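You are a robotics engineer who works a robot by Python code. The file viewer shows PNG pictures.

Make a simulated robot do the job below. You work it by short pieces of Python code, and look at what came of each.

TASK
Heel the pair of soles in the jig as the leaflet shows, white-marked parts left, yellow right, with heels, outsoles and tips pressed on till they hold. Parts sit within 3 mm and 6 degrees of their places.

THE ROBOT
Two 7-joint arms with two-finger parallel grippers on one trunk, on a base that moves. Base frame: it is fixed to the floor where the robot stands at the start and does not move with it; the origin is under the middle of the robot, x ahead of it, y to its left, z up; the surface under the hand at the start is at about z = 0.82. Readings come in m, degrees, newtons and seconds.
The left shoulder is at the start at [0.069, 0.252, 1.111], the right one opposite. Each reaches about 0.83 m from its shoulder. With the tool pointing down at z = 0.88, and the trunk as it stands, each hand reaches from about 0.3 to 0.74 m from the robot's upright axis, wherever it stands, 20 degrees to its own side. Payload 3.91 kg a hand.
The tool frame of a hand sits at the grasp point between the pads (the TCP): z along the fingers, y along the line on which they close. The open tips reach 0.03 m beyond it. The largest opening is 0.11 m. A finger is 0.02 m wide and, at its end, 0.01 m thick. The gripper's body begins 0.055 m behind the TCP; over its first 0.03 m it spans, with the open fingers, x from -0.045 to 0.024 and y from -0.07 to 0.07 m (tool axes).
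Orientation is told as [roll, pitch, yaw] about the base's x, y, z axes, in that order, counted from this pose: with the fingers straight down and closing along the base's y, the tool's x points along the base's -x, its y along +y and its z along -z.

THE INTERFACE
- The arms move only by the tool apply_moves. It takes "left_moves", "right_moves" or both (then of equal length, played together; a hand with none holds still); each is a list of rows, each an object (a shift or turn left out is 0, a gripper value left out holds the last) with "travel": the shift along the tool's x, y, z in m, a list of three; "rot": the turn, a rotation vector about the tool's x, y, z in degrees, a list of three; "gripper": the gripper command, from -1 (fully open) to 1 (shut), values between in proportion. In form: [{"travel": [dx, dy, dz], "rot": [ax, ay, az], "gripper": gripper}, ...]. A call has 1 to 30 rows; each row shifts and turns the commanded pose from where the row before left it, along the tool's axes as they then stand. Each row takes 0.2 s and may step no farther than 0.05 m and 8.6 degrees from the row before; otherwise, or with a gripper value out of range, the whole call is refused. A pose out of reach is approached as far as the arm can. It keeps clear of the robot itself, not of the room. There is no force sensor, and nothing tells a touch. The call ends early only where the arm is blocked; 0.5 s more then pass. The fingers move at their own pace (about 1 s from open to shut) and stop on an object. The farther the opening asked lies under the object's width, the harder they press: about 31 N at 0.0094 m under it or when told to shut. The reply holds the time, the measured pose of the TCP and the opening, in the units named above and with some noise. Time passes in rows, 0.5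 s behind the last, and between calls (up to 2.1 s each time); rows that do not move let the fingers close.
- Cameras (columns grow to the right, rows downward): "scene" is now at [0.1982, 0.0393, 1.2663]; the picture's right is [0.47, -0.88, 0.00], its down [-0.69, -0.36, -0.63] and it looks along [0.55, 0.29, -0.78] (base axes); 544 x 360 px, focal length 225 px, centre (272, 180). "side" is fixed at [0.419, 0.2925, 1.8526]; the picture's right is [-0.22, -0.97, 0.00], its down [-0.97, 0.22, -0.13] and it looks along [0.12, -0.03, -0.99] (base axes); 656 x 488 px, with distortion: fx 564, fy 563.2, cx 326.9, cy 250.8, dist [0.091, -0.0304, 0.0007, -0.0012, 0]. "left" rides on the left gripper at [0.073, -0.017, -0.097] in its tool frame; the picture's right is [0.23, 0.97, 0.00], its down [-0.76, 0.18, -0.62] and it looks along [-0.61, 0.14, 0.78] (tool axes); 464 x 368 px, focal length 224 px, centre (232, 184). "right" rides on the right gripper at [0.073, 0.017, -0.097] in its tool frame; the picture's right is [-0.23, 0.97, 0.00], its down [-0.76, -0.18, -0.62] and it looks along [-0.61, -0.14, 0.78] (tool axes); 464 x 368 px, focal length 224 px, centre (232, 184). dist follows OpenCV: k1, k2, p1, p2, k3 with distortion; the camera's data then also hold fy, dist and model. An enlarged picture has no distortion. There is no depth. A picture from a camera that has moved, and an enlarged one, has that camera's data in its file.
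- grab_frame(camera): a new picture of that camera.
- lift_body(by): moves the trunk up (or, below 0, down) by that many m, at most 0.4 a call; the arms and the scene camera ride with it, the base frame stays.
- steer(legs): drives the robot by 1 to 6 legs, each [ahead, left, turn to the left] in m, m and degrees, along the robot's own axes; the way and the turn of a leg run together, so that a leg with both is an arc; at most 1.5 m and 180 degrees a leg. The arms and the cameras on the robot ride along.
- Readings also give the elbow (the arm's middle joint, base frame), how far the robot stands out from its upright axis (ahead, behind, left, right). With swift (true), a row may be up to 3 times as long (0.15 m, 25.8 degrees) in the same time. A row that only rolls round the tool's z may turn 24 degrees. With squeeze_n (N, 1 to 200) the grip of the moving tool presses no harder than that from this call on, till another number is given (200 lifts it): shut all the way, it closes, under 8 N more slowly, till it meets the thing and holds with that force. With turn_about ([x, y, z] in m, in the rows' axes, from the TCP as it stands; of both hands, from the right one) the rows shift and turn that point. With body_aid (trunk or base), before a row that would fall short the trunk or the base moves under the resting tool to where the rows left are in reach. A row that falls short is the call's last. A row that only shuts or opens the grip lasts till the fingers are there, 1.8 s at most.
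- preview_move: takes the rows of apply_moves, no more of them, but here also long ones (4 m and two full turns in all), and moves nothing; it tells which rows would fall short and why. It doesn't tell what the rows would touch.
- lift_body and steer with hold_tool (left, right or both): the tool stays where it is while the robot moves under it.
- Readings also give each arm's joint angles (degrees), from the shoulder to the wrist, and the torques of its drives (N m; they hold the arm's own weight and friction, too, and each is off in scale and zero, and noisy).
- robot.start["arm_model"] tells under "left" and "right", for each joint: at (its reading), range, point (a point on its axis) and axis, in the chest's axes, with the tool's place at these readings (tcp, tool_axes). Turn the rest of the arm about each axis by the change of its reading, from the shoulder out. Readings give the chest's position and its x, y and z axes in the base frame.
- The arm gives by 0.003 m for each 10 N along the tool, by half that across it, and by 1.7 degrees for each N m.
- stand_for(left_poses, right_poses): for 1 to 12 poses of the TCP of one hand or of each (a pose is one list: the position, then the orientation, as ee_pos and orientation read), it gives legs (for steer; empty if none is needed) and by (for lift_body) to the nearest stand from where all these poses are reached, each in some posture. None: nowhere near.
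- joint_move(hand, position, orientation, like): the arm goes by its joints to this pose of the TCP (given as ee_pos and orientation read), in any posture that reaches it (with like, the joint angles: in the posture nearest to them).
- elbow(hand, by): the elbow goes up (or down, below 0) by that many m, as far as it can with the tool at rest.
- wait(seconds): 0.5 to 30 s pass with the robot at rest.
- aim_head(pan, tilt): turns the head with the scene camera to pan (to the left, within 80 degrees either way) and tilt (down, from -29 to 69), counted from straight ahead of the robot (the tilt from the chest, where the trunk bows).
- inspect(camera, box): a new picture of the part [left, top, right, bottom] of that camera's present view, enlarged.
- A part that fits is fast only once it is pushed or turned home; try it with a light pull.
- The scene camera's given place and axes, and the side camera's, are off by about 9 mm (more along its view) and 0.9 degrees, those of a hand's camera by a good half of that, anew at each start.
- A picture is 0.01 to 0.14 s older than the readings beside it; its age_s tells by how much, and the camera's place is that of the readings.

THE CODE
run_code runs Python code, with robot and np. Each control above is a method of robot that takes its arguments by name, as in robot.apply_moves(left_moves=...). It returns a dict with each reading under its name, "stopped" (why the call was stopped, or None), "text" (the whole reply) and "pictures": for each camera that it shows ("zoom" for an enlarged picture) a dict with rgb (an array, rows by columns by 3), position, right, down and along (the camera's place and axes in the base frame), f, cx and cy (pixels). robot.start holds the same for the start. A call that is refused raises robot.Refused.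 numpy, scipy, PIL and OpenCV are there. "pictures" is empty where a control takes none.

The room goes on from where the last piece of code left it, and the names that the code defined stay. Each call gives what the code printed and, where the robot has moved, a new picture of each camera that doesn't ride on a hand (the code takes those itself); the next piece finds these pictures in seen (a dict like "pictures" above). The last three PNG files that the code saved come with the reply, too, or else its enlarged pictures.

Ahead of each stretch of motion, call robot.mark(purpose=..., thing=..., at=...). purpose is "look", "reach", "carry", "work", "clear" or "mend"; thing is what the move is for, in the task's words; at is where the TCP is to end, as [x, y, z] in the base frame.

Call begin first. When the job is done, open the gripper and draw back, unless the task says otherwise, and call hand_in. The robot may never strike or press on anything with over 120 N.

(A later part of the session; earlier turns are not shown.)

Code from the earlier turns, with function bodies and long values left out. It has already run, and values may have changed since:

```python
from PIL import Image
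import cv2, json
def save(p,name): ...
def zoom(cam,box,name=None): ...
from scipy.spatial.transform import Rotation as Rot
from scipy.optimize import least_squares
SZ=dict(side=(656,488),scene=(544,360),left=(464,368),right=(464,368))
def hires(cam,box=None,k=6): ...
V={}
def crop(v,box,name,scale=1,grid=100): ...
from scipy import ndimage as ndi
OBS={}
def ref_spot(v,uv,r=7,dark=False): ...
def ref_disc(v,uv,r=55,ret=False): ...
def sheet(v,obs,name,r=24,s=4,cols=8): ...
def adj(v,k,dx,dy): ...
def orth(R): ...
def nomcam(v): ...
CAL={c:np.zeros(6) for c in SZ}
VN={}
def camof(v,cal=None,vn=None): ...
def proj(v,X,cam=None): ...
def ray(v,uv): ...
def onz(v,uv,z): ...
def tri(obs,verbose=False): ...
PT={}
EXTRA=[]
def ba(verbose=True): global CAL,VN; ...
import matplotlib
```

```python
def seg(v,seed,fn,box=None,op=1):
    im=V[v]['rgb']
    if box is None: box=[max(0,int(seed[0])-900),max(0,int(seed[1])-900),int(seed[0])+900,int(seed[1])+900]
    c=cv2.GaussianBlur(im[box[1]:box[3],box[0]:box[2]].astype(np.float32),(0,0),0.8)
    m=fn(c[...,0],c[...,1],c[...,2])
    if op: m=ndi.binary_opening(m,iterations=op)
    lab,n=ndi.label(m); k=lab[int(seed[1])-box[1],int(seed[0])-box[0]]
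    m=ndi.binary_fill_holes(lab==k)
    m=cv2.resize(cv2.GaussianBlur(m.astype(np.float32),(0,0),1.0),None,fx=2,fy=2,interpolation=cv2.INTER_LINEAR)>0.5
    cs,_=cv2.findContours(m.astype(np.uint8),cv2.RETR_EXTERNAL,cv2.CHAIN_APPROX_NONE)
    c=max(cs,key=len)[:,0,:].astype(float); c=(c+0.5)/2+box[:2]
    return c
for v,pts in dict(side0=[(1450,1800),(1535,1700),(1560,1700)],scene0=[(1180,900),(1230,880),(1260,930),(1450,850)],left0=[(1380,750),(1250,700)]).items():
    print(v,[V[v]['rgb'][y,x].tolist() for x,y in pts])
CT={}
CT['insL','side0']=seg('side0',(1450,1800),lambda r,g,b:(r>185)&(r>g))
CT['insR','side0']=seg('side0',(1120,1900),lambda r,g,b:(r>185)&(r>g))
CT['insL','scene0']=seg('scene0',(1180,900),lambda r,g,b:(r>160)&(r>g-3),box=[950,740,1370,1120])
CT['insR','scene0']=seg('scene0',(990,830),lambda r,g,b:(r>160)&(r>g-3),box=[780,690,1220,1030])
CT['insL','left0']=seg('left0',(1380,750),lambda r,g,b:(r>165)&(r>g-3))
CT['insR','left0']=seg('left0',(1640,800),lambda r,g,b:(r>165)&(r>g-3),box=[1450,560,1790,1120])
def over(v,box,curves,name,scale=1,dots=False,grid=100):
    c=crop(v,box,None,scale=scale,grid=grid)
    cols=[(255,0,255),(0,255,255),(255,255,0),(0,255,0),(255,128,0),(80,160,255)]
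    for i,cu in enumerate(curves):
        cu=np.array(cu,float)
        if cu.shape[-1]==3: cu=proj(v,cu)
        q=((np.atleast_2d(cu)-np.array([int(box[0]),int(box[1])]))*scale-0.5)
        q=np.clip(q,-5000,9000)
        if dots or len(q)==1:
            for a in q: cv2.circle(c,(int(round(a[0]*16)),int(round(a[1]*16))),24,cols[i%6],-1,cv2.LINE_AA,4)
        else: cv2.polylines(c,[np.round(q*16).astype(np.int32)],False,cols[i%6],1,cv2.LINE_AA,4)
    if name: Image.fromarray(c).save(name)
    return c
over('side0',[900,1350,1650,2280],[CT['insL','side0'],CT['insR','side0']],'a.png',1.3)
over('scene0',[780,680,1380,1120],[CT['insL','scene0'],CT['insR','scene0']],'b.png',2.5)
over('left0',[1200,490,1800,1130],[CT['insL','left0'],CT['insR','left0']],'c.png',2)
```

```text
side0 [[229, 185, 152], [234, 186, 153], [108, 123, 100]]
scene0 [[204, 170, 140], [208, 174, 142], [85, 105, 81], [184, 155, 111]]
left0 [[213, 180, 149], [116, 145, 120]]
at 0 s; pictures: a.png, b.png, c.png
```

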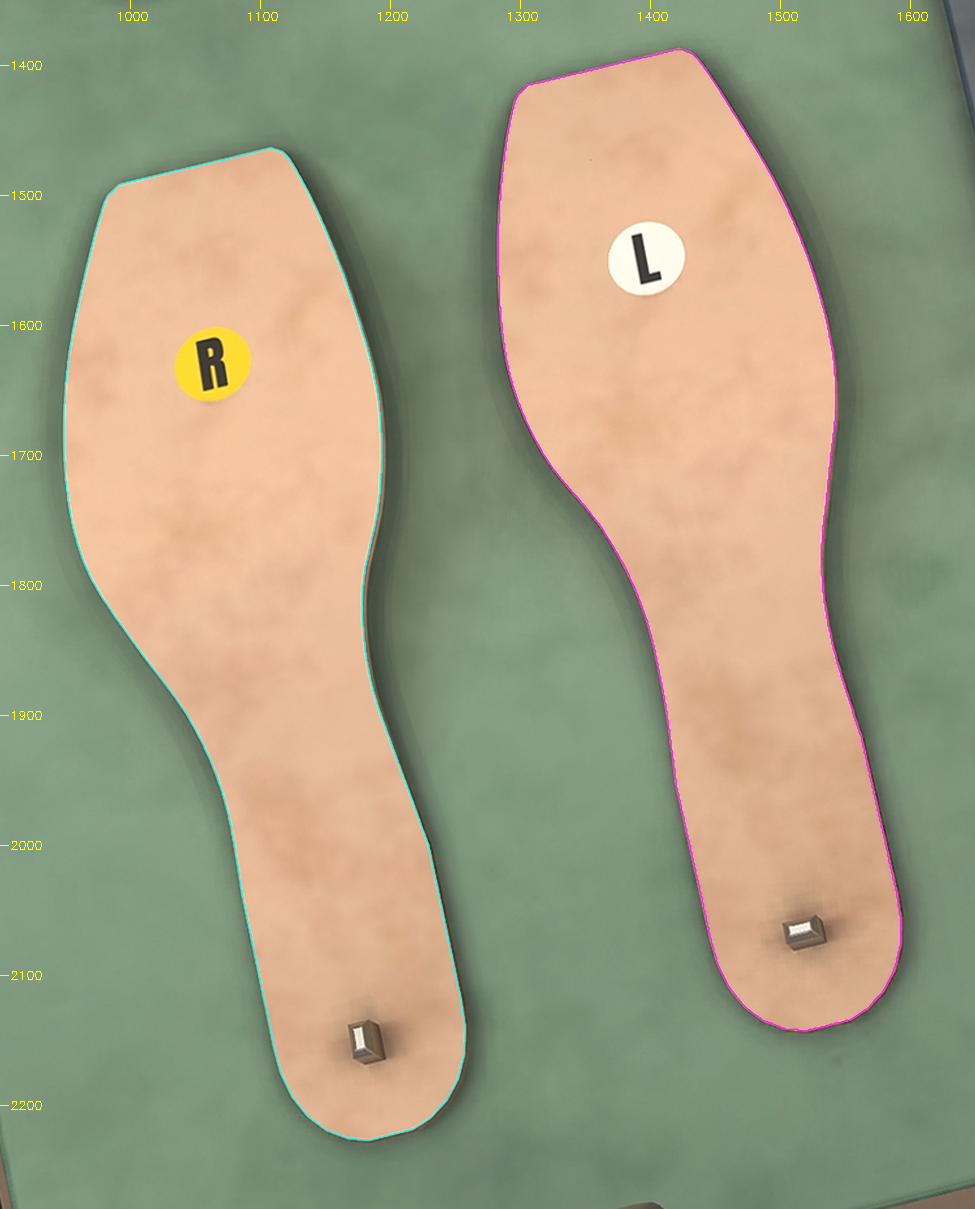

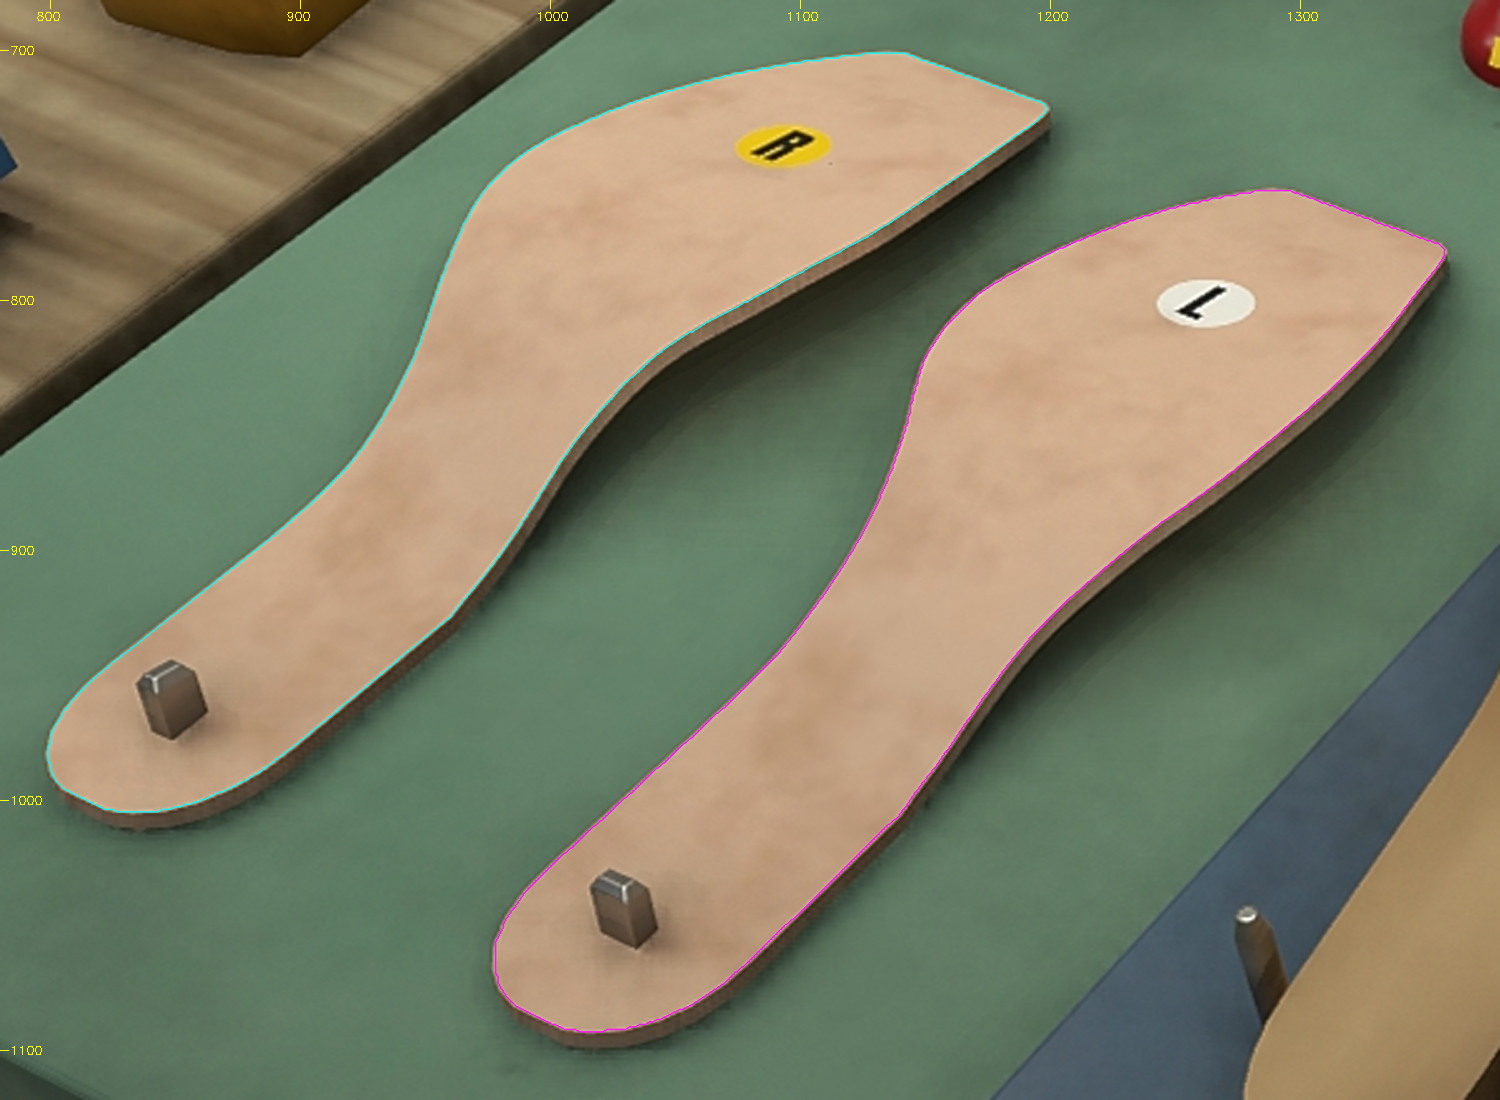

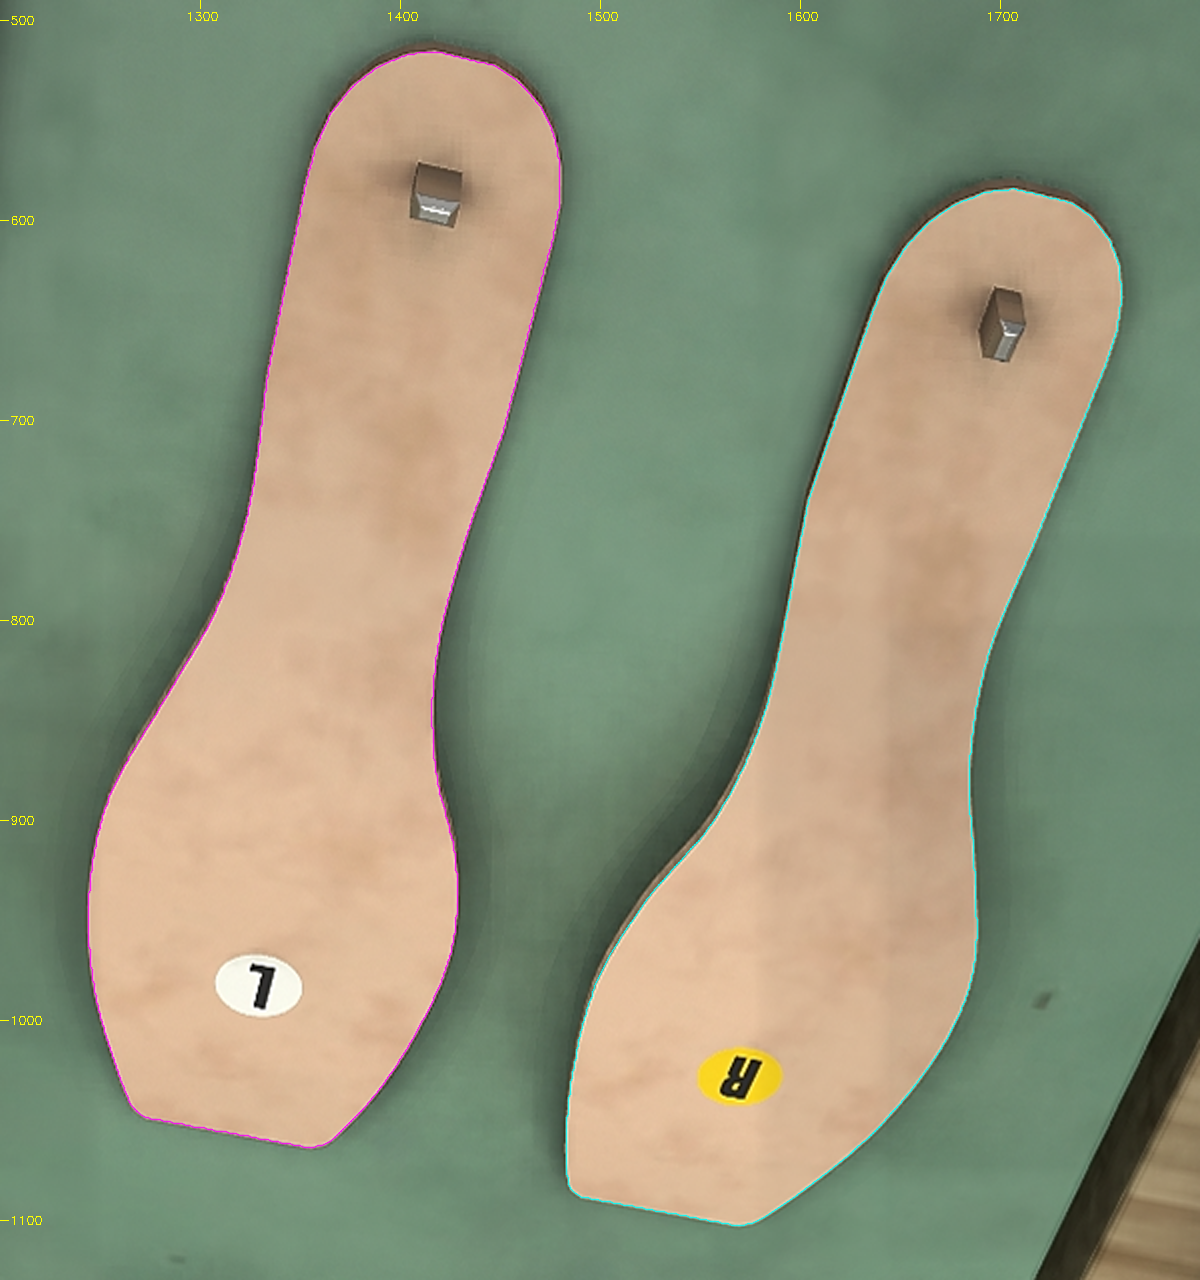

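```python
from scipy.spatial import cKDTree
from scipy.interpolate import CubicSpline
def resamp(c,n=None,step=None,closed=True):
    if closed: c=np.vstack([c,c[:1]])
    d=np.r_[0,np.cumsum(np.linalg.norm(np.diff(c,axis=0),axis=1))]
    if n is None: n=int(d[-1]/step)
    t=np.linspace(0,d[-1],n,endpoint=not closed)
    return np.stack([np.interp(t,d,c[:,i]) for i in range(c.shape[1])],1)
def smooth(c,s=3): return ndi.gaussian_filter1d(c,s,axis=0,mode='wrap')
class Curve:
    def __init__(s,c):
        s.c=resamp(smooth(c,3),step=0.5); t=np.roll(s.c,-3,0)-np.roll(s.c,3,0); t/=np.linalg.norm(t,axis=1,keepdims=True)
        s.n=np.c_[t[:,1],-t[:,0]]
        if ((s.c-s.c.mean(0))*s.n).sum()<0: s.n=-s.n
        s.k=cKDTree(s.c)
    def d(s,q):
        _,i=s.k.query(q); return ((q-s.c[i])*s.n[i]).sum(1)
def lift(v,uv,hf,z0):
    X=onz(v,uv,z0); t,d=ray(v,uv)
    for i in range(12):
        z=hf(X); X=t+d*((z-t[2])/d[:,2])[:,None]
    return X
def fitprof(key,ref,others,xk,z0,yaw=0.0,y0=0.0,cuts={}):
    uv=resamp(smooth(CT[key,ref],3),300); cs={v:Curve(CT[key,v]) for v in others}
    def mk(x):
        sp=CubicSpline(xk,x[:len(xk)],bc_type='natural'); a=x[len(xk)]; b=x[len(xk)+1]
        return lambda X: sp(X[:,0]+np.tan(a)*(X[:,1]-y0))+b*(X[:,1]-y0)
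    def res(x):
        X=lift(ref,uv,mk(x),np.mean(z0)); r=[]
        for i,v in enumerate(others):
            d=cs[v].d(proj(v,X))-x[len(xk)+2+i]
            if v in cuts: d=d*cuts[v](proj(v,X))
            r.append(d)
        r.append(np.diff(x[:len(xk)],2)/0.004); r.append([(x[len(xk)]-yaw)/0.02,x[len(xk)+1]/0.001]); r.append(x[len(xk)+2:]/0.3)
        return np.concatenate(r)
    x=np.r_[np.ones(len(xk))*z0,yaw,0,np.zeros(len(others))]
    s=least_squares(res,x,x_scale=np.r_[np.ones(len(xk))*1e-3,0.01,0.01,np.ones(len(others))],loss='soft_l1')
    s=least_squares(res,s.x,x_scale=np.r_[np.ones(len(xk))*1e-3,0.01,0.01,np.ones(len(others))],loss='cauchy',f_scale=0.7)
    print(key,'med',np.median(np.abs(s.fun)),'rms',np.sqrt((s.fun**2).mean()),'yaw',np.degrees(s.x[len(xk)]),s.x[len(xk)+1:])
    return lift(ref,uv,mk(s.x),np.mean(z0)),mk(s.x)
def plot(curves,name,ax=(0,2),scale=5000,pad=0.01,grid=0.01,dots=False):
    P=np.vstack([np.atleast_2d(c)[:,list(ax)] for c in curves]); lo=P.min(0)-pad; hi=P.max(0)+pad
    W,H=((hi-lo)*scale).astype(int); im=np.full((H,W,3),255,np.uint8)
    f=lambda p:np.c_[(p[:,0]-lo[0])*scale,(hi[1]-p[:,1])*scale]
    for g in np.arange(np.ceil(lo[0]/grid),hi[0]/grid):
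        X=int((g*grid-lo[0])*scale); cv2.line(im,(X,0),(X,H),(220,220,220),1); cv2.putText(im,'%d'%round(g*grid*1000),(X-12,H-4),0,0.35,(0,0,0),1)
    for g in np.arange(np.ceil(lo[1]/grid),hi[1]/grid):
        Y=int((hi[1]-g*grid)*scale); cv2.line(im,(0,Y),(W,Y),(220,220,220),1); cv2.putText(im,'%d'%round(g*grid*1000),(2,Y+4),0,0.35,(0,0,0),1)
    cols=[(220,0,0),(0,0,220),(0,150,0),(200,120,0),(160,0,160),(0,160,160),(0,0,0)]
    for i,c in enumerate(curves):
        q=f(np.atleast_2d(c)[:,list(ax)])
        if len(q)<=8 or dots:
            for a in q: cv2.circle(im,(int(a[0]),int(a[1])),3 if len(q)<=8 else 1,cols[i%7],-1)
        else: cv2.polylines(im,[np.round(q*16).astype(np.int32)],False,cols[i%7],1,cv2.LINE_AA,4)
    if name: Image.fromarray(im).save(name)
    return im
def vs(ims,name):
    W=max(i.shape[1] for i in ims); Image.fromarray(np.vstack([np.pad(i,((0,4),(0,W-i.shape[1]),(0,0))) for i in ims])).save(name)
def hs(ims,name):
    H=max(i.shape[0] for i in ims); Image.fromarray(np.hstack([np.pad(i,((0,H-i.shape[0]),(0,4),(0,0))) for i in ims])).save(name)
O3={};HF={}
for k,y0 in (('insL',0.433),('insR',0.536)):
    O3[k],HF[k]=fitprof(k,'side0',['scene0','left0'],np.linspace(0.383,0.615,22),0.832,yaw=0.014,y0=y0)
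vs([plot([O3['insL'],O3['insR'],PT['pegL'],PT['insL']],None),plot([O3['insL'],O3['insR'],PT['pegL'],PT['insL'],PT['pegR'],PT['insR']],None,ax=(0,1))],'a.png')
for v,pts in dict(side0=[(1850,1400),(1880,1670),(2120,1400),(2150,1400),(2300,1800),(1950,1900)],scene0=[(1450,850),(1320,1100),(1530,900),(1700,900),(1600,1200),(1750,1000),(1400,1000)]).items():
    print(v,[V[v]['rgb'][y,x].tolist() for x,y in pts])
```

```text
Traceback (most recent call last):
  File "code15", line 64, in <module>
    O3[k],HF[k]=fitprof(k,'side0',['scene0','left0'],np.linspace(0.383,0.615,22),0.832,yaw=0.014,y0=y0)
                ~~~~~~~^^^^^^^^^^^^^^^^^^^^^^^^^^^^^^^^^^^^^^^^^^^^^^^^^^^^^^^^^^^^^^^^^^^^^^^^^^^^^^^^
  File "code15", line 38, in fitprof
    s=least_squares(res,x,x_scale=np.r_[np.ones(len(xk))*1e-3,0.01,0.01,np.ones(len(others))],loss='soft_l1')
  File "code15", line 32, in res
    d=cs[v].d(proj(v,X))-x[len(xk)+2+i]
      ~~~~~~~^^^^^^^^^^^
  File "code15", line 18, in d
    _,i=s.k.query(q); return ((q-s.c[i])*s.n[i]).sum(1)
        ~~~~~~~~~^^^
ValueError: 'x' must be finite, check for nan or inf values
at 0 s; pictures: none, as the robot has not moved
```

```python
def lift(v,uv,hf,z0):
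    X=onz(v,uv,z0); t,d=ray(v,uv)
    for i in range(8):
        z=np.clip(hf(X),0.7,1.2); X=t+d*((z-t[2])/d[:,2])[:,None]
    return X
def lsq(res,x0,sc,**kw):
    x0=np.array(x0,float); sc=np.ones(len(x0))*sc
    s=least_squares(lambda u:res(x0+u*sc),np.zeros(len(x0)),diff_step=None,jac='2-point',**kw); s.x=x0+s.x*sc; return s
def fitprof(key,ref,others,xk,z0,yaw=0.0,y0=0.0,cuts={}):
    uv=resamp(smooth(CT[key,ref],3),300); cs={v:Curve(CT[key,v]) for v in others}
    def mk(x):
        sp=CubicSpline(xk,x[:len(xk)],bc_type='natural'); a=x[len(xk)]; b=x[len(xk)+1]
        return lambda X: sp(X[:,0]+np.tan(a)*(X[:,1]-y0))+b*(X[:,1]-y0)
    def res(x):
        X=lift(ref,uv,mk(x),np.mean(z0)); r=[]
        for i,v in enumerate(others):
            d=cs[v].d(proj(v,X))-x[len(xk)+2+i]
            if v in cuts: d=d*cuts[v](proj(v,X))
            r.append(d)
        r.append(np.diff(x[:len(xk)],2)/0.004); r.append([(x[len(xk)]-yaw)/0.02,x[len(xk)+1]/0.001]); r.append(x[len(xk)+2:]/0.3)
        return np.concatenate(r)
    x=np.r_[np.ones(len(xk))*z0,yaw,0,np.zeros(len(others))]; sc=np.r_[np.ones(len(xk))*1e-3,0.01,0.01,np.ones(len(others))]
    s=lsq(res,x,sc,loss='soft_l1',max_nfev=60)
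    s=lsq(res,s.x,sc,loss='cauchy',f_scale=0.7,max_nfev=60)
    print(key,'med',np.median(np.abs(s.fun)),'rms',np.sqrt((s.fun**2).mean()),'yaw',np.degrees(s.x[len(xk)]),s.x[len(xk)+1:])
    return lift(ref,uv,mk(s.x),np.mean(z0)),mk(s.x)
for k,y0 in (('insL',0.433),('insR',0.536)):
    O3[k],HF[k]=fitprof(k,'side0',['scene0','left0'],np.linspace(0.383,0.615,22),0.832,yaw=0.014,y0=y0)
vs([plot([O3['insL'],O3['insR'],PT['pegL'],PT['insL']],None),plot([O3['insL'],O3['insR'],PT['pegL'],PT['insL'],PT['pegR'],PT['insR']],None,ax=(0,1))],'a.png')
for v,pts in dict(side0=[(1850,1400),(1880,1670),(2120,1400),(2150,1400),(2300,1800),(1950,1900)],scene0=[(1450,850),(1320,1100),(1530,900),(1700,900),(1600,1200),(1750,1000),(1400,1000)]).items():
    print(v,[V[v]['rgb'][y,x].tolist() for x,y in pts])
```

```text
insL med 0.1259768560051773 rms 0.19489303449934833 yaw 0.7976900692439716 [ 0.0003  0.061  -0.0392]
insR med 0.12026922122808051 rms 0.4563890495971596 yaw 1.6659013877337503 [0.01   0.3036 0.0452]
side0 [[226, 186, 137], [162, 122, 77], [108, 78, 44], [206, 168, 120], [185, 150, 105], [189, 153, 107]]
scene0 [[184, 155, 111], [166, 140, 99], [79, 62, 40], [200, 170, 121], [159, 135, 97], [97, 80, 54], [169, 142, 101]]
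at 0 s; pictures: a.png
```

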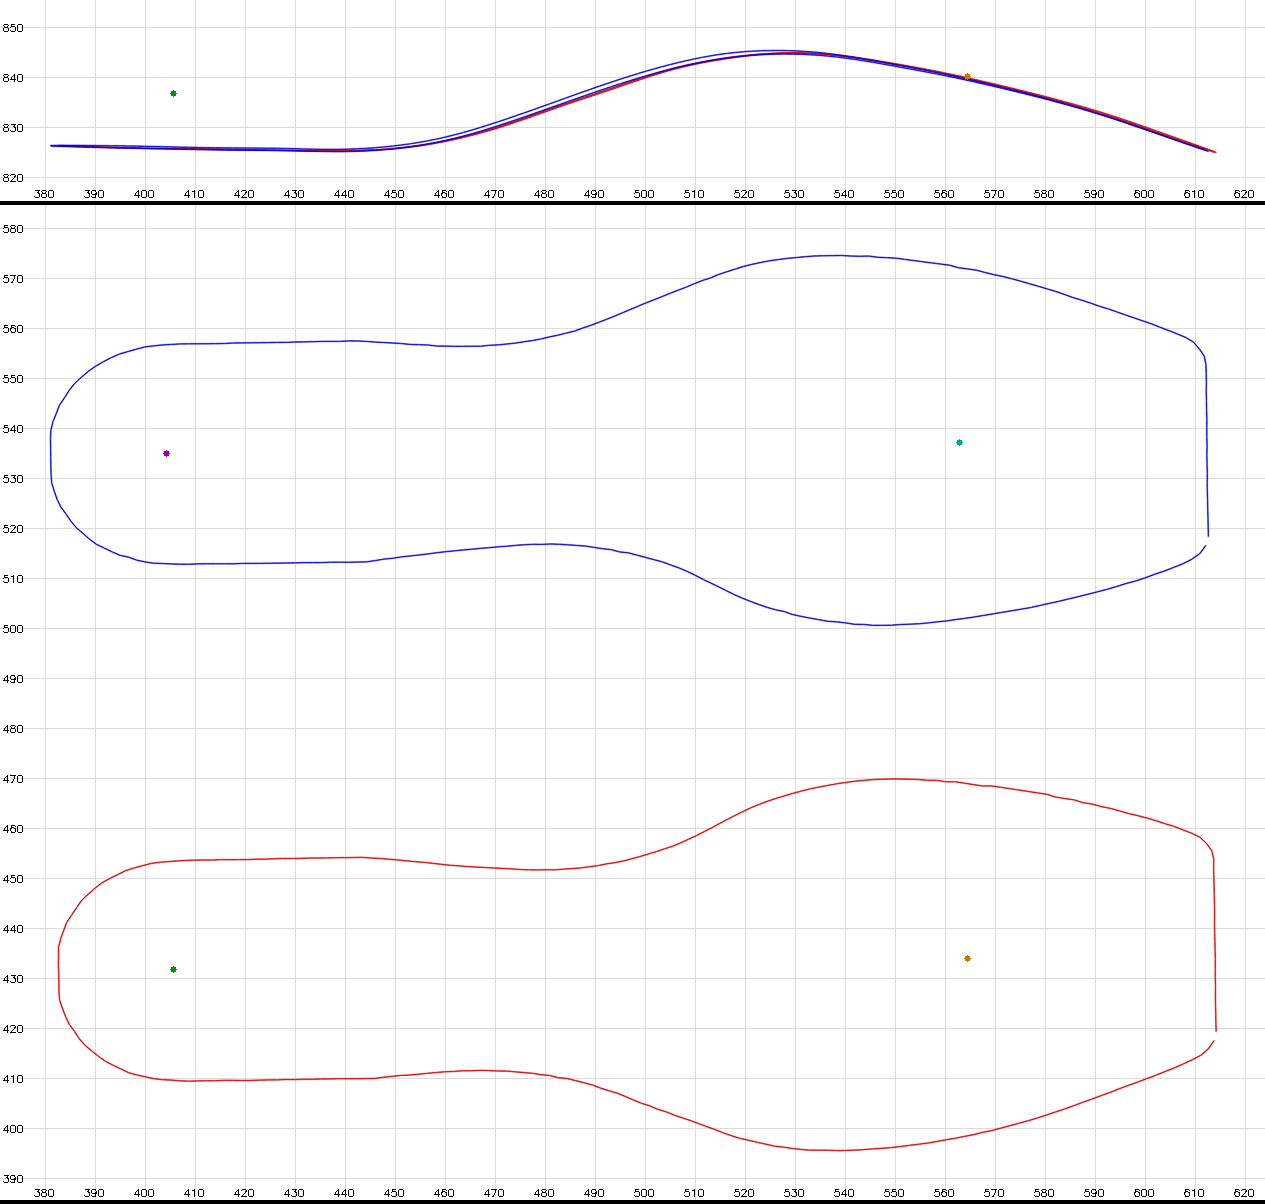

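```python
CT['lastL','side0']=seg('side0',(1850,1400),lambda r,g,b:(r>135)&(r>b+45),op=9)
CT['lastR','side0']=seg('side0',(2200,1400),lambda r,g,b:(r>140)&(r>b+45),op=9)
CT['lastL','scene0']=seg('scene0',(1450,850),lambda r,g,b:(r>128)&(r>b+40),op=5,box=[1250,690,1625,1180])
CT['lastR','scene0']=seg('scene0',(1700,900),lambda r,g,b:(r>130)&(r>b+40),op=5,box=[1500,760,1880,1300])
CT['lastL','left0']=seg('left0',(980,700),lambda r,g,b:(r>132)&(r>b+40),op=5,box=[850,480,1080,1160])
CT['outR','side0']=seg('side0',(2700,1450),lambda r,g,b:(r>g-3),op=1,box=[2510,1100,2840,1800])
CT['outL','side0']=seg('side0',(3040,1400),lambda r,g,b:(r>g-3)&(r<150),op=1,box=[2830,1040,3190,1720])
CT['outR','scene0']=seg('scene0',(2010,1250),lambda r,g,b:(r>g-2)&(r>58),op=1,box=[1860,1030,2170,1500])
CT['outL','scene0']=seg('scene0',(2320,1350),lambda r,g,b:(r>g-2)&(r>58),op=1,box=[2160,1120,2470,1650])
CT['outR','right0']=seg('right0',(1760,350),lambda r,g,b:(r>g-2)&(r>58),op=1,box=[1580,0,1980,740])
CT['outL','right0']=seg('right0',(1330,450),lambda r,g,b:(r>g-2)&(r>58),op=1,box=[1100,0,1560,820])
hs([over('side0',[1680,1050,2420,2020],[CT['lastL','side0'],CT['lastR','side0']],None,1.2),over('left0',[800,470,1120,1180],[CT['lastL','left0']],None,1.6)],'a.png')
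over('scene0',[1250,660,1900,1320],[CT['lastL','scene0'],CT['lastR','scene0']],'b.png',2)
hs([over('side0',[2500,1040,3200,1800],[CT['outL','side0'],CT['outR','side0']],None,1),over('scene0',[1860,1020,2470,1650],[CT['outL','scene0'],CT['outR','scene0']],None,1.2),over('right0',[1100,0,1980,820],[CT['outL','right0'],CT['outR','right0']],None,0.7)],'c.png')
```

```text
at 0 s; pictures: a.png, b.png
```

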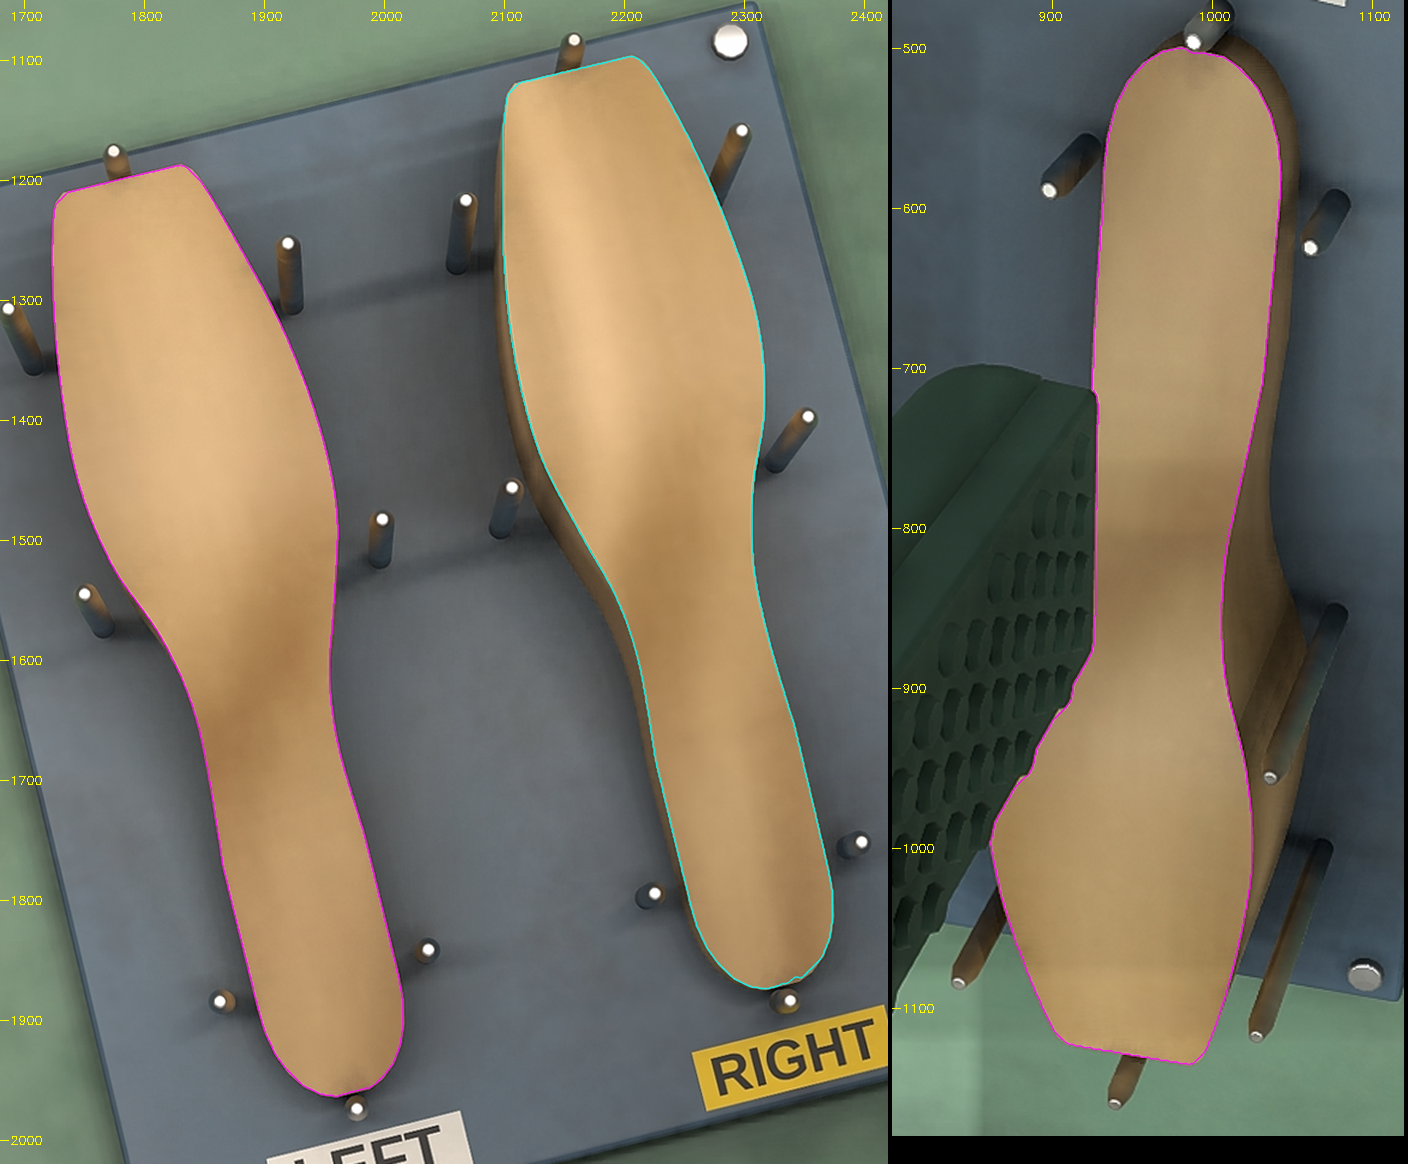

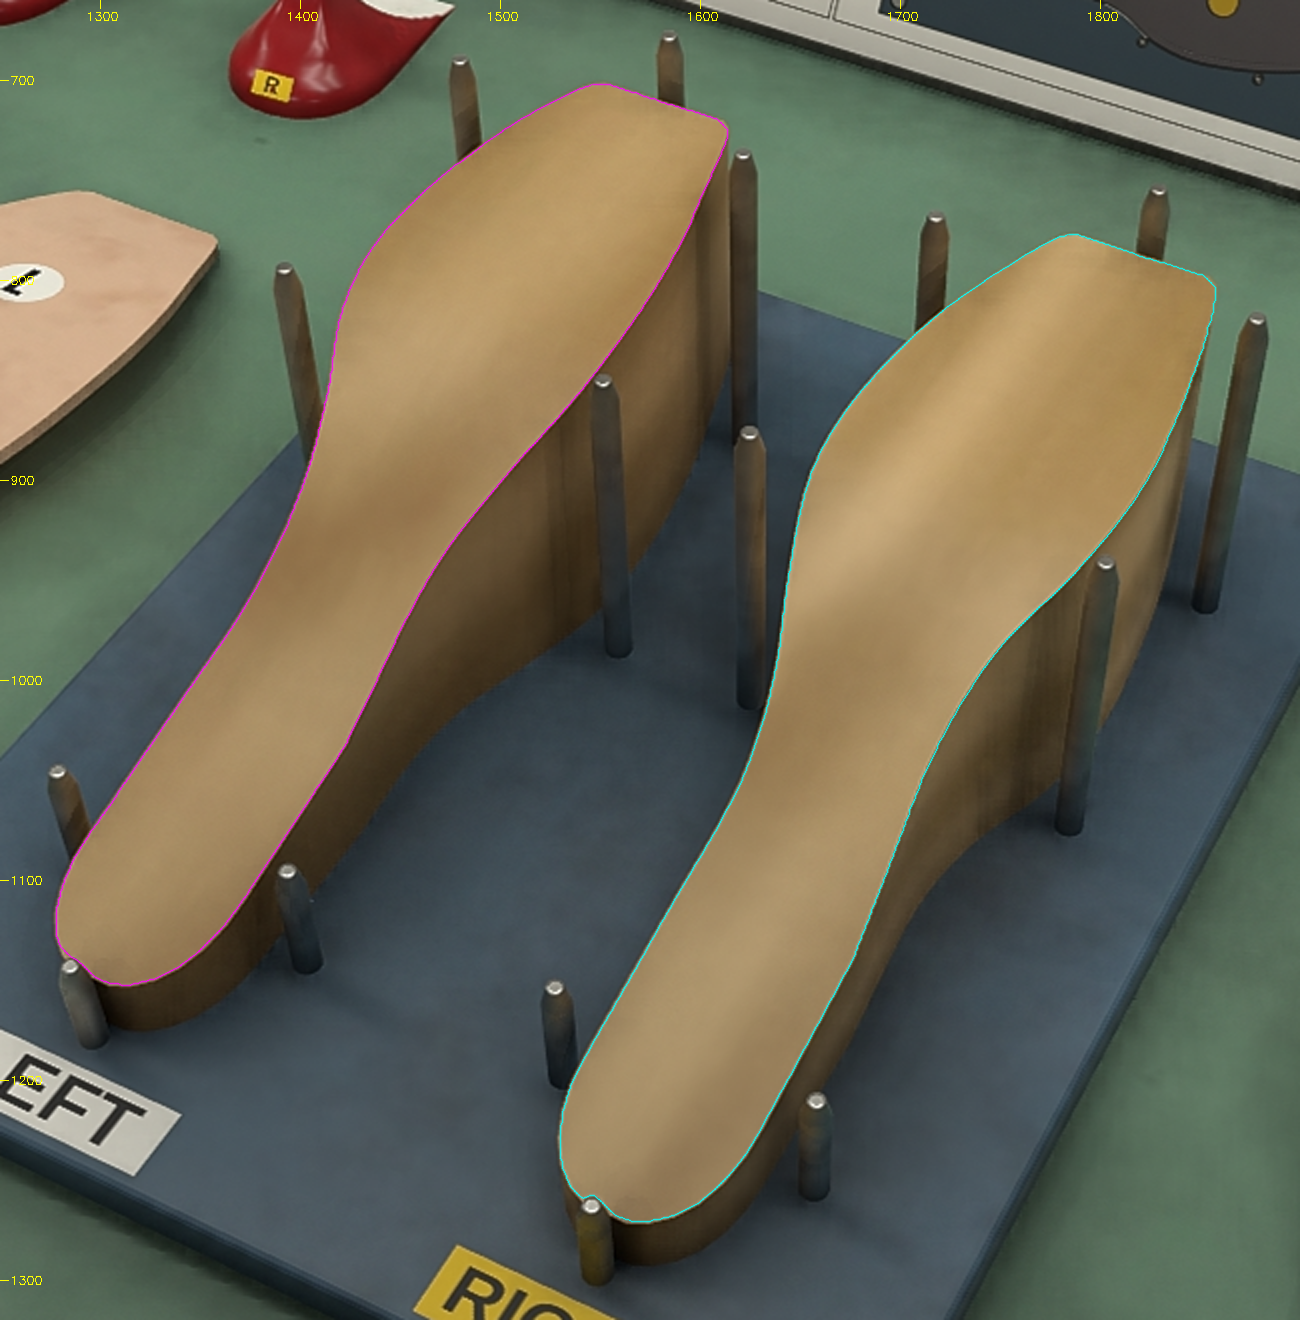

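```python
xk=np.linspace(0.403,0.633,22); zi=np.interp(xk,[0.4,0.47,0.55,0.6,0.635],[0.846,0.858,0.895,0.9,0.897])
O3['lastL'],HF['lastL']=fitprof('lastL','side0',['scene0','left0'],xk,zi,yaw=0.015,y0=0.292,cuts={'left0':lambda q:~((q[:,0]<945)&(q[:,1]>700)&(q[:,1]<1010))})
O3['lastR'],HF['lastR']=fitprof('lastR','side0',['scene0'],xk,zi,yaw=0.015,y0=0.182)
pins=lambda s:np.array([PT[s+k] for k in 'h0 h_l h_r b_l b_r t_l t_r t0'.split()])
vs([plot([O3['lastL'],O3['lastR'],pins('L')],None),plot([O3['lastL'],O3['lastR'],pins('L'),pins('R')],None,ax=(0,1))],'a.png')
hs([over('side0',[2500,1040,3200,1800],[CT['outL','side0'],CT['outR','side0']],None,1),over('scene0',[1860,1020,2470,1650],[CT['outL','scene0'],CT['outR','scene0']],None,1.2)],'b.png')
```

```text
lastL med 0.13776411064293106 rms 0.33760452979320804 yaw 0.710494794901304 [0.0003 0.0566 0.1889]
lastR med 0.10512234482641676 rms 0.4081700503782066 yaw 0.8560201211514501 [0.0002 0.0277]
at 0 s; pictures: a.png, b.png
```

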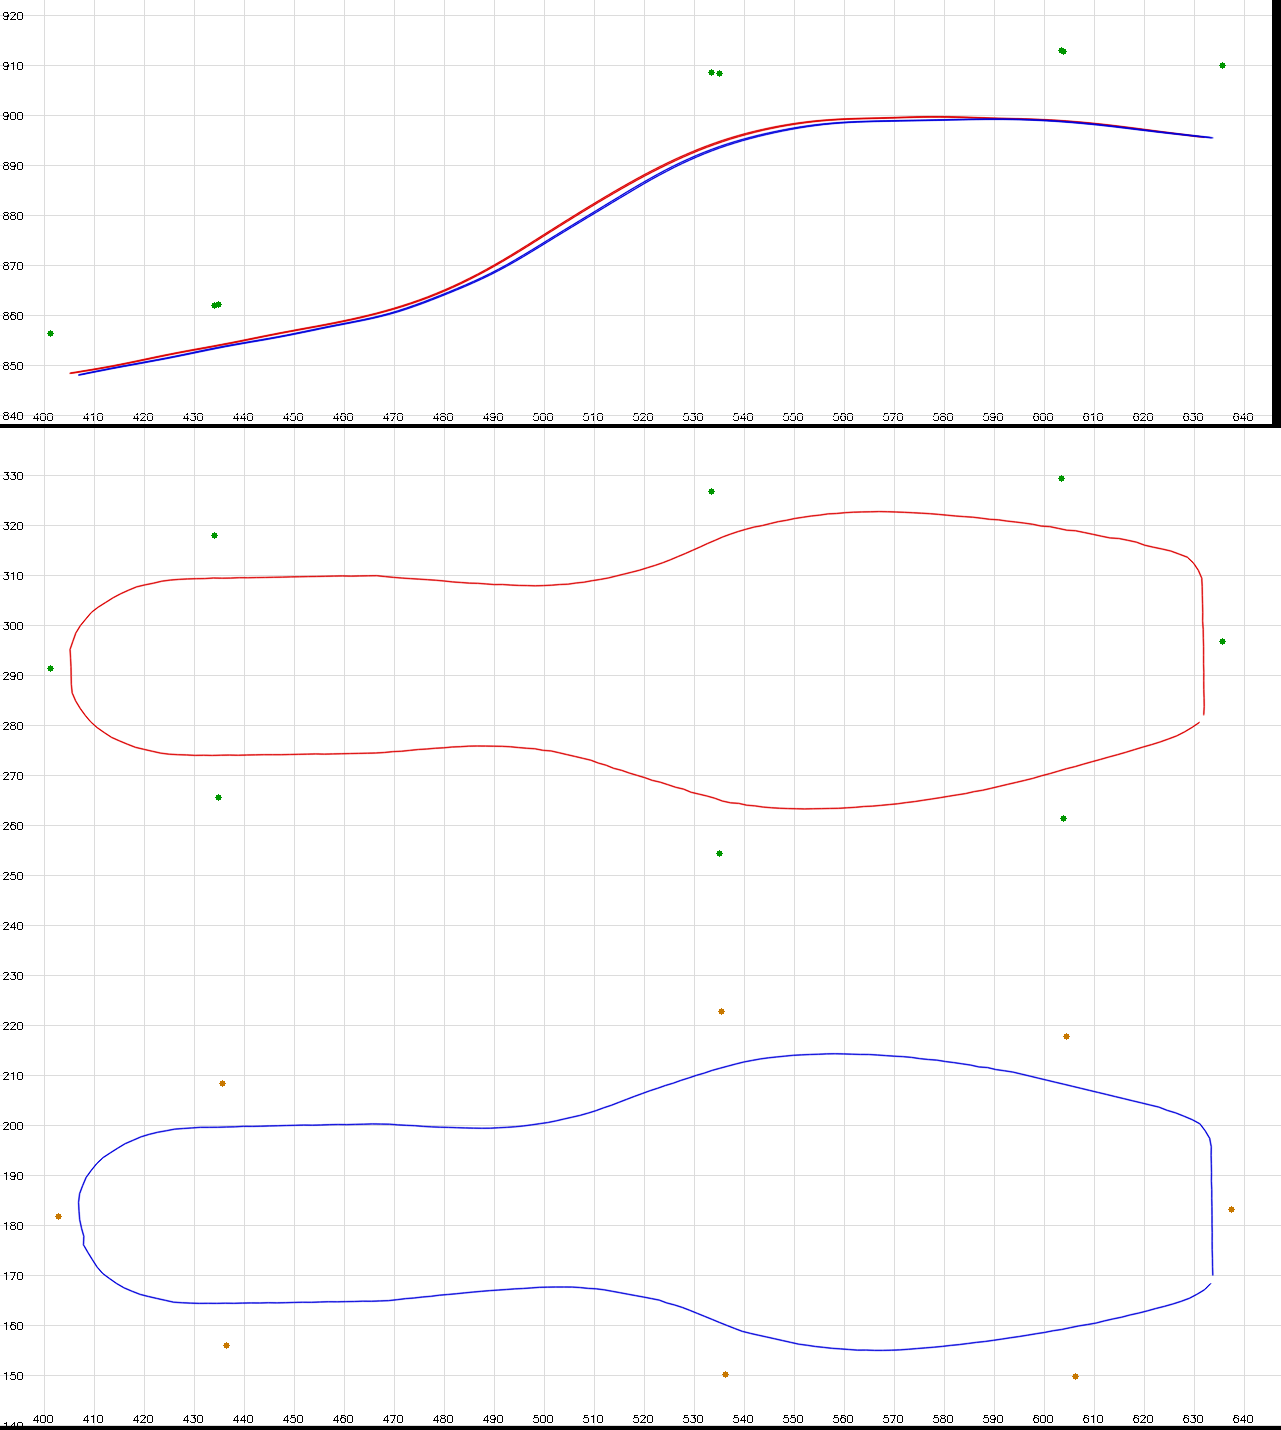

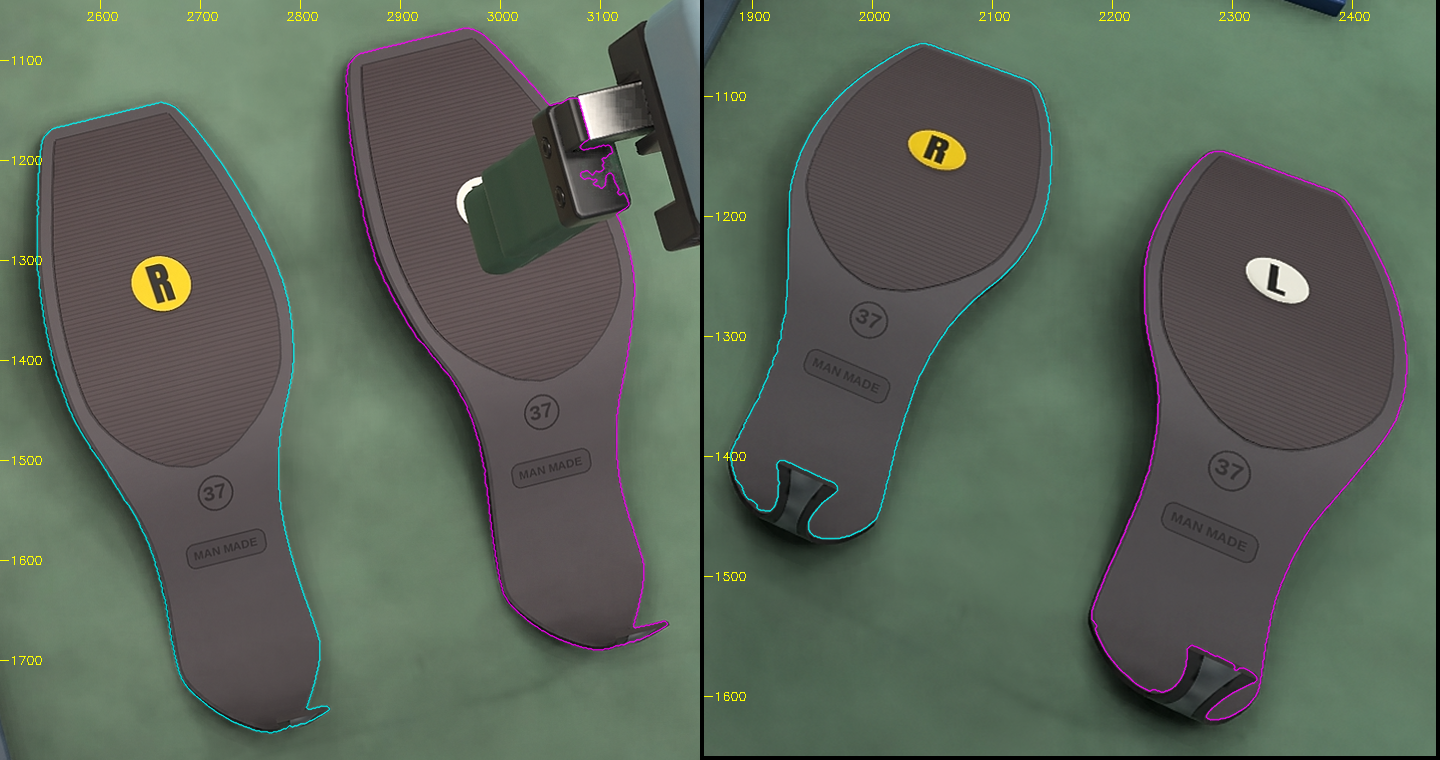

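```python
def fitprof2(key,ref,others,xk,z0,yaw,y0,keep,cuts={}):
    uv=resamp(smooth(CT[key,ref],3),300); uv=uv[keep(uv)]; cs={v:Curve(CT[key,v]) for v in others}
    def mk(x):
        sp=CubicSpline(xk,x[:len(xk)],bc_type='natural'); a=x[len(xk)]; b=x[len(xk)+1]
        return lambda X: sp(X[:,0]+np.tan(a)*(X[:,1]-y0))+b*(X[:,1]-y0)
    def res(x):
        X=lift(ref,uv,mk(x),np.mean(z0)); r=[]
        for i,v in enumerate(others):
            d=cs[v].d(proj(v,X))-x[len(xk)+2+i]
            if v in cuts: d=d*cuts[v](proj(v,X))
            r.append(d)
        r.append(np.diff(x[:len(xk)],2)/0.004); r.append([(x[len(xk)]-yaw)/0.005,x[len(xk)+1]/0.001]); r.append(x[len(xk)+2:]/0.3)
        return np.concatenate(r)
    x=np.r_[np.ones(len(xk))*z0,yaw,0,np.zeros(len(others))]; sc=np.r_[np.ones(len(xk))*1e-3,0.01,0.01,np.ones(len(others))]
    s=lsq(res,x,sc,loss='soft_l1',max_nfev=60)
    s=lsq(res,s.x,sc,loss='cauchy',f_scale=0.7,max_nfev=60)
    print(key,'med',np.median(np.abs(s.fun)),'rms',np.sqrt((s.fun**2).mean()),'yaw',np.degrees(s.x[len(xk)]),s.x[len(xk)+1:])
    return lift(ref,uv,mk(s.x),np.mean(z0)),mk(s.x)
xk=np.linspace(0.405,0.6,20); zi=np.interp(xk,[0.4,0.44,0.48,0.51,0.545,0.6],[0.828,0.826,0.8376,0.846,0.8426,0.826])
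O3['outR'],HF['outR']=fitprof2('outR','side0',['scene0','right0'],xk,zi,0.0167,0.043,lambda q:(q[:,1]+0.23*(q[:,0]-2750))<1735,cuts={'right0':lambda q:q[:,1]>10})
vs([plot([O3['outR'],PT['outR'],PT['outR37']],None,dots=True),plot([O3['outR'],PT['outR'],PT['outR37']],None,ax=(0,1),dots=True)],'a.png')
hs([crop('side0',[2660,1660,2860,1800],None,4,20),crop('scene0',[1860,1360,2030,1500],None,4,20)],'b.png')
crop('left0',[0,250,400,650],'c.png',2.5,50)
```

```text
outR med 0.18522984925099795 rms 0.6138098391563127 yaw -0.8503532596067533 [-0.0086  1.1562  0.4655]
at 0 s; pictures: a.png, b.png, c.png
```

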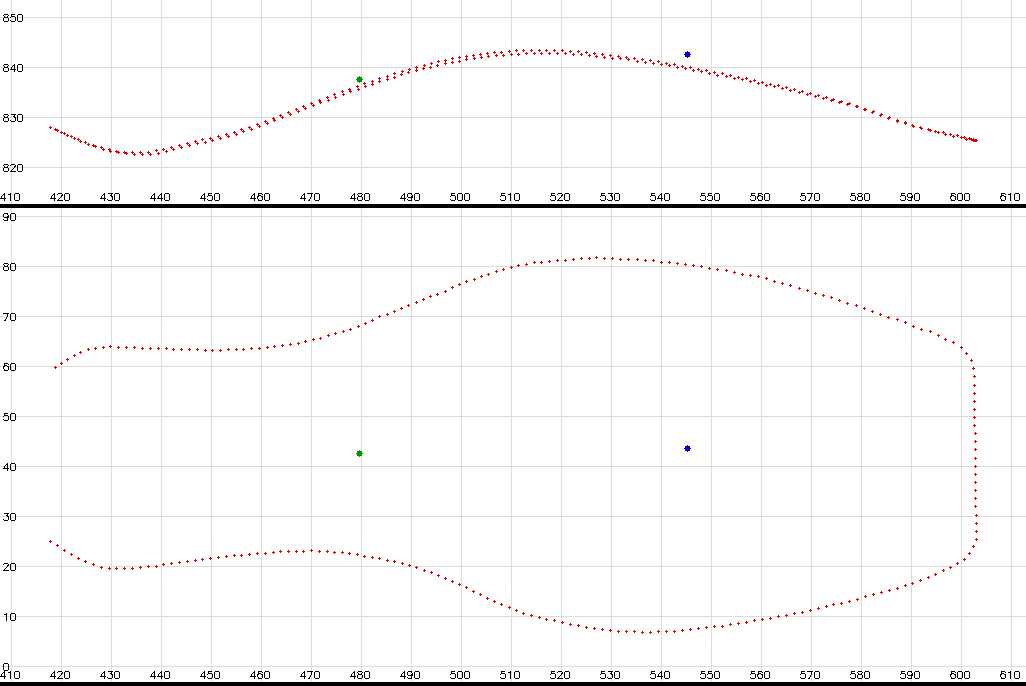

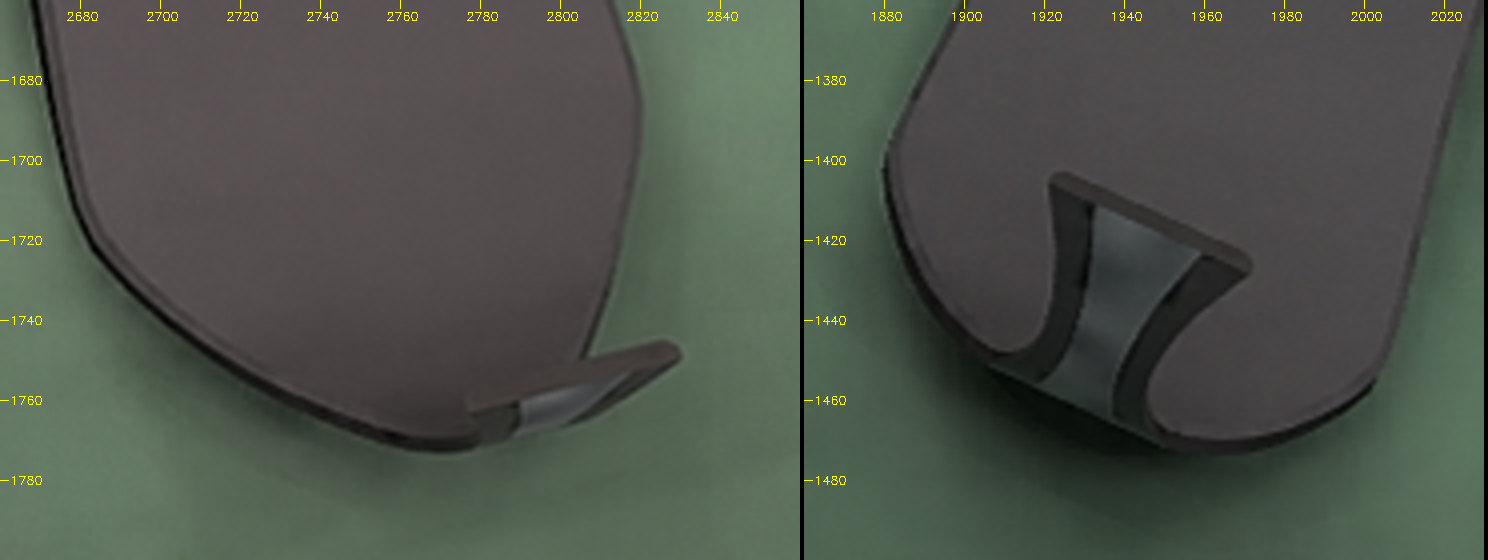

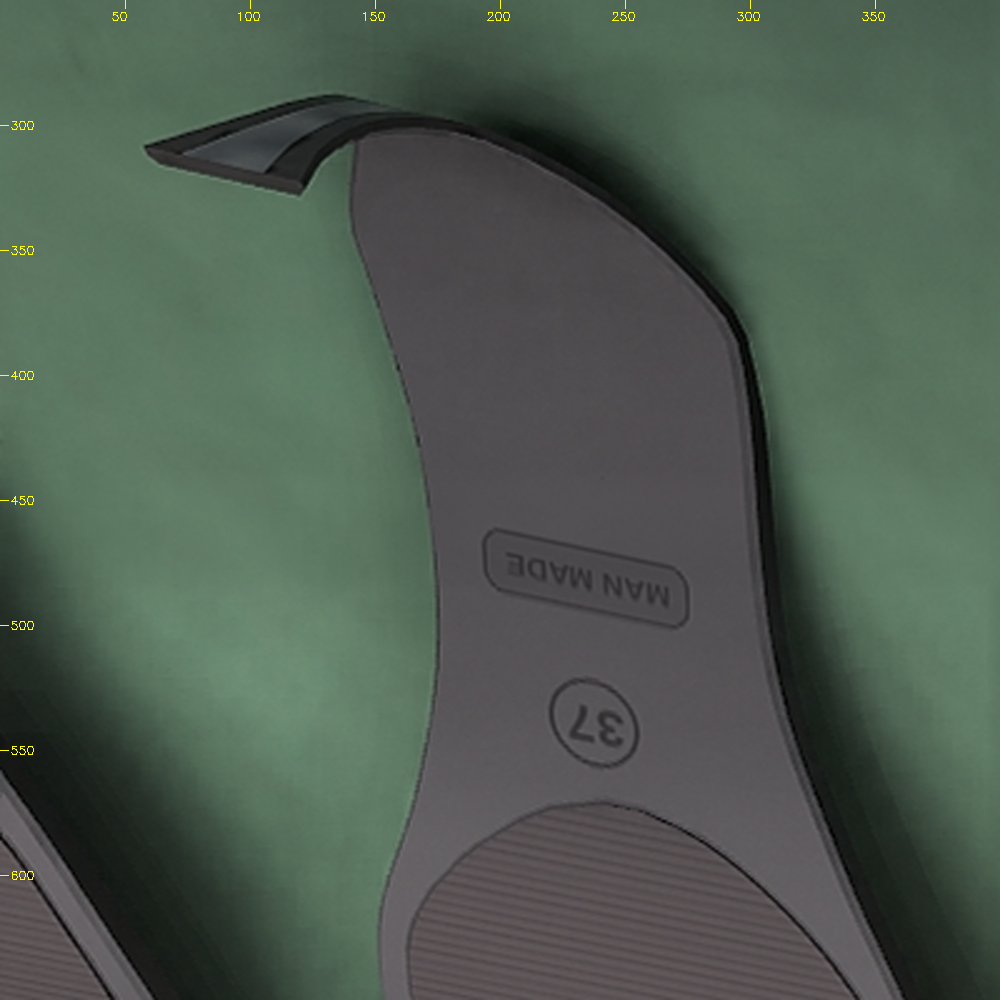

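```python
hs([crop('side0',[2560,760,2660,860],None,6,20),crop('side0',[2740,715,2840,815],None,6,20)],'a.png')
hs([crop('side0',[910,1120,1100,1360],None,4,20),crop('side0',[1190,1020,1400,1260],None,4,20)],'b.png')
V['leaf']=hires('side',[100,10,360,175])
hs([crop('leaf',[1640,600,1860,860],None,4,50),crop('leaf',[720,680,1020,820],None,3,50)],'c.png')
```

```text
at 0 s; pictures: a.png, b.png, c.png
```

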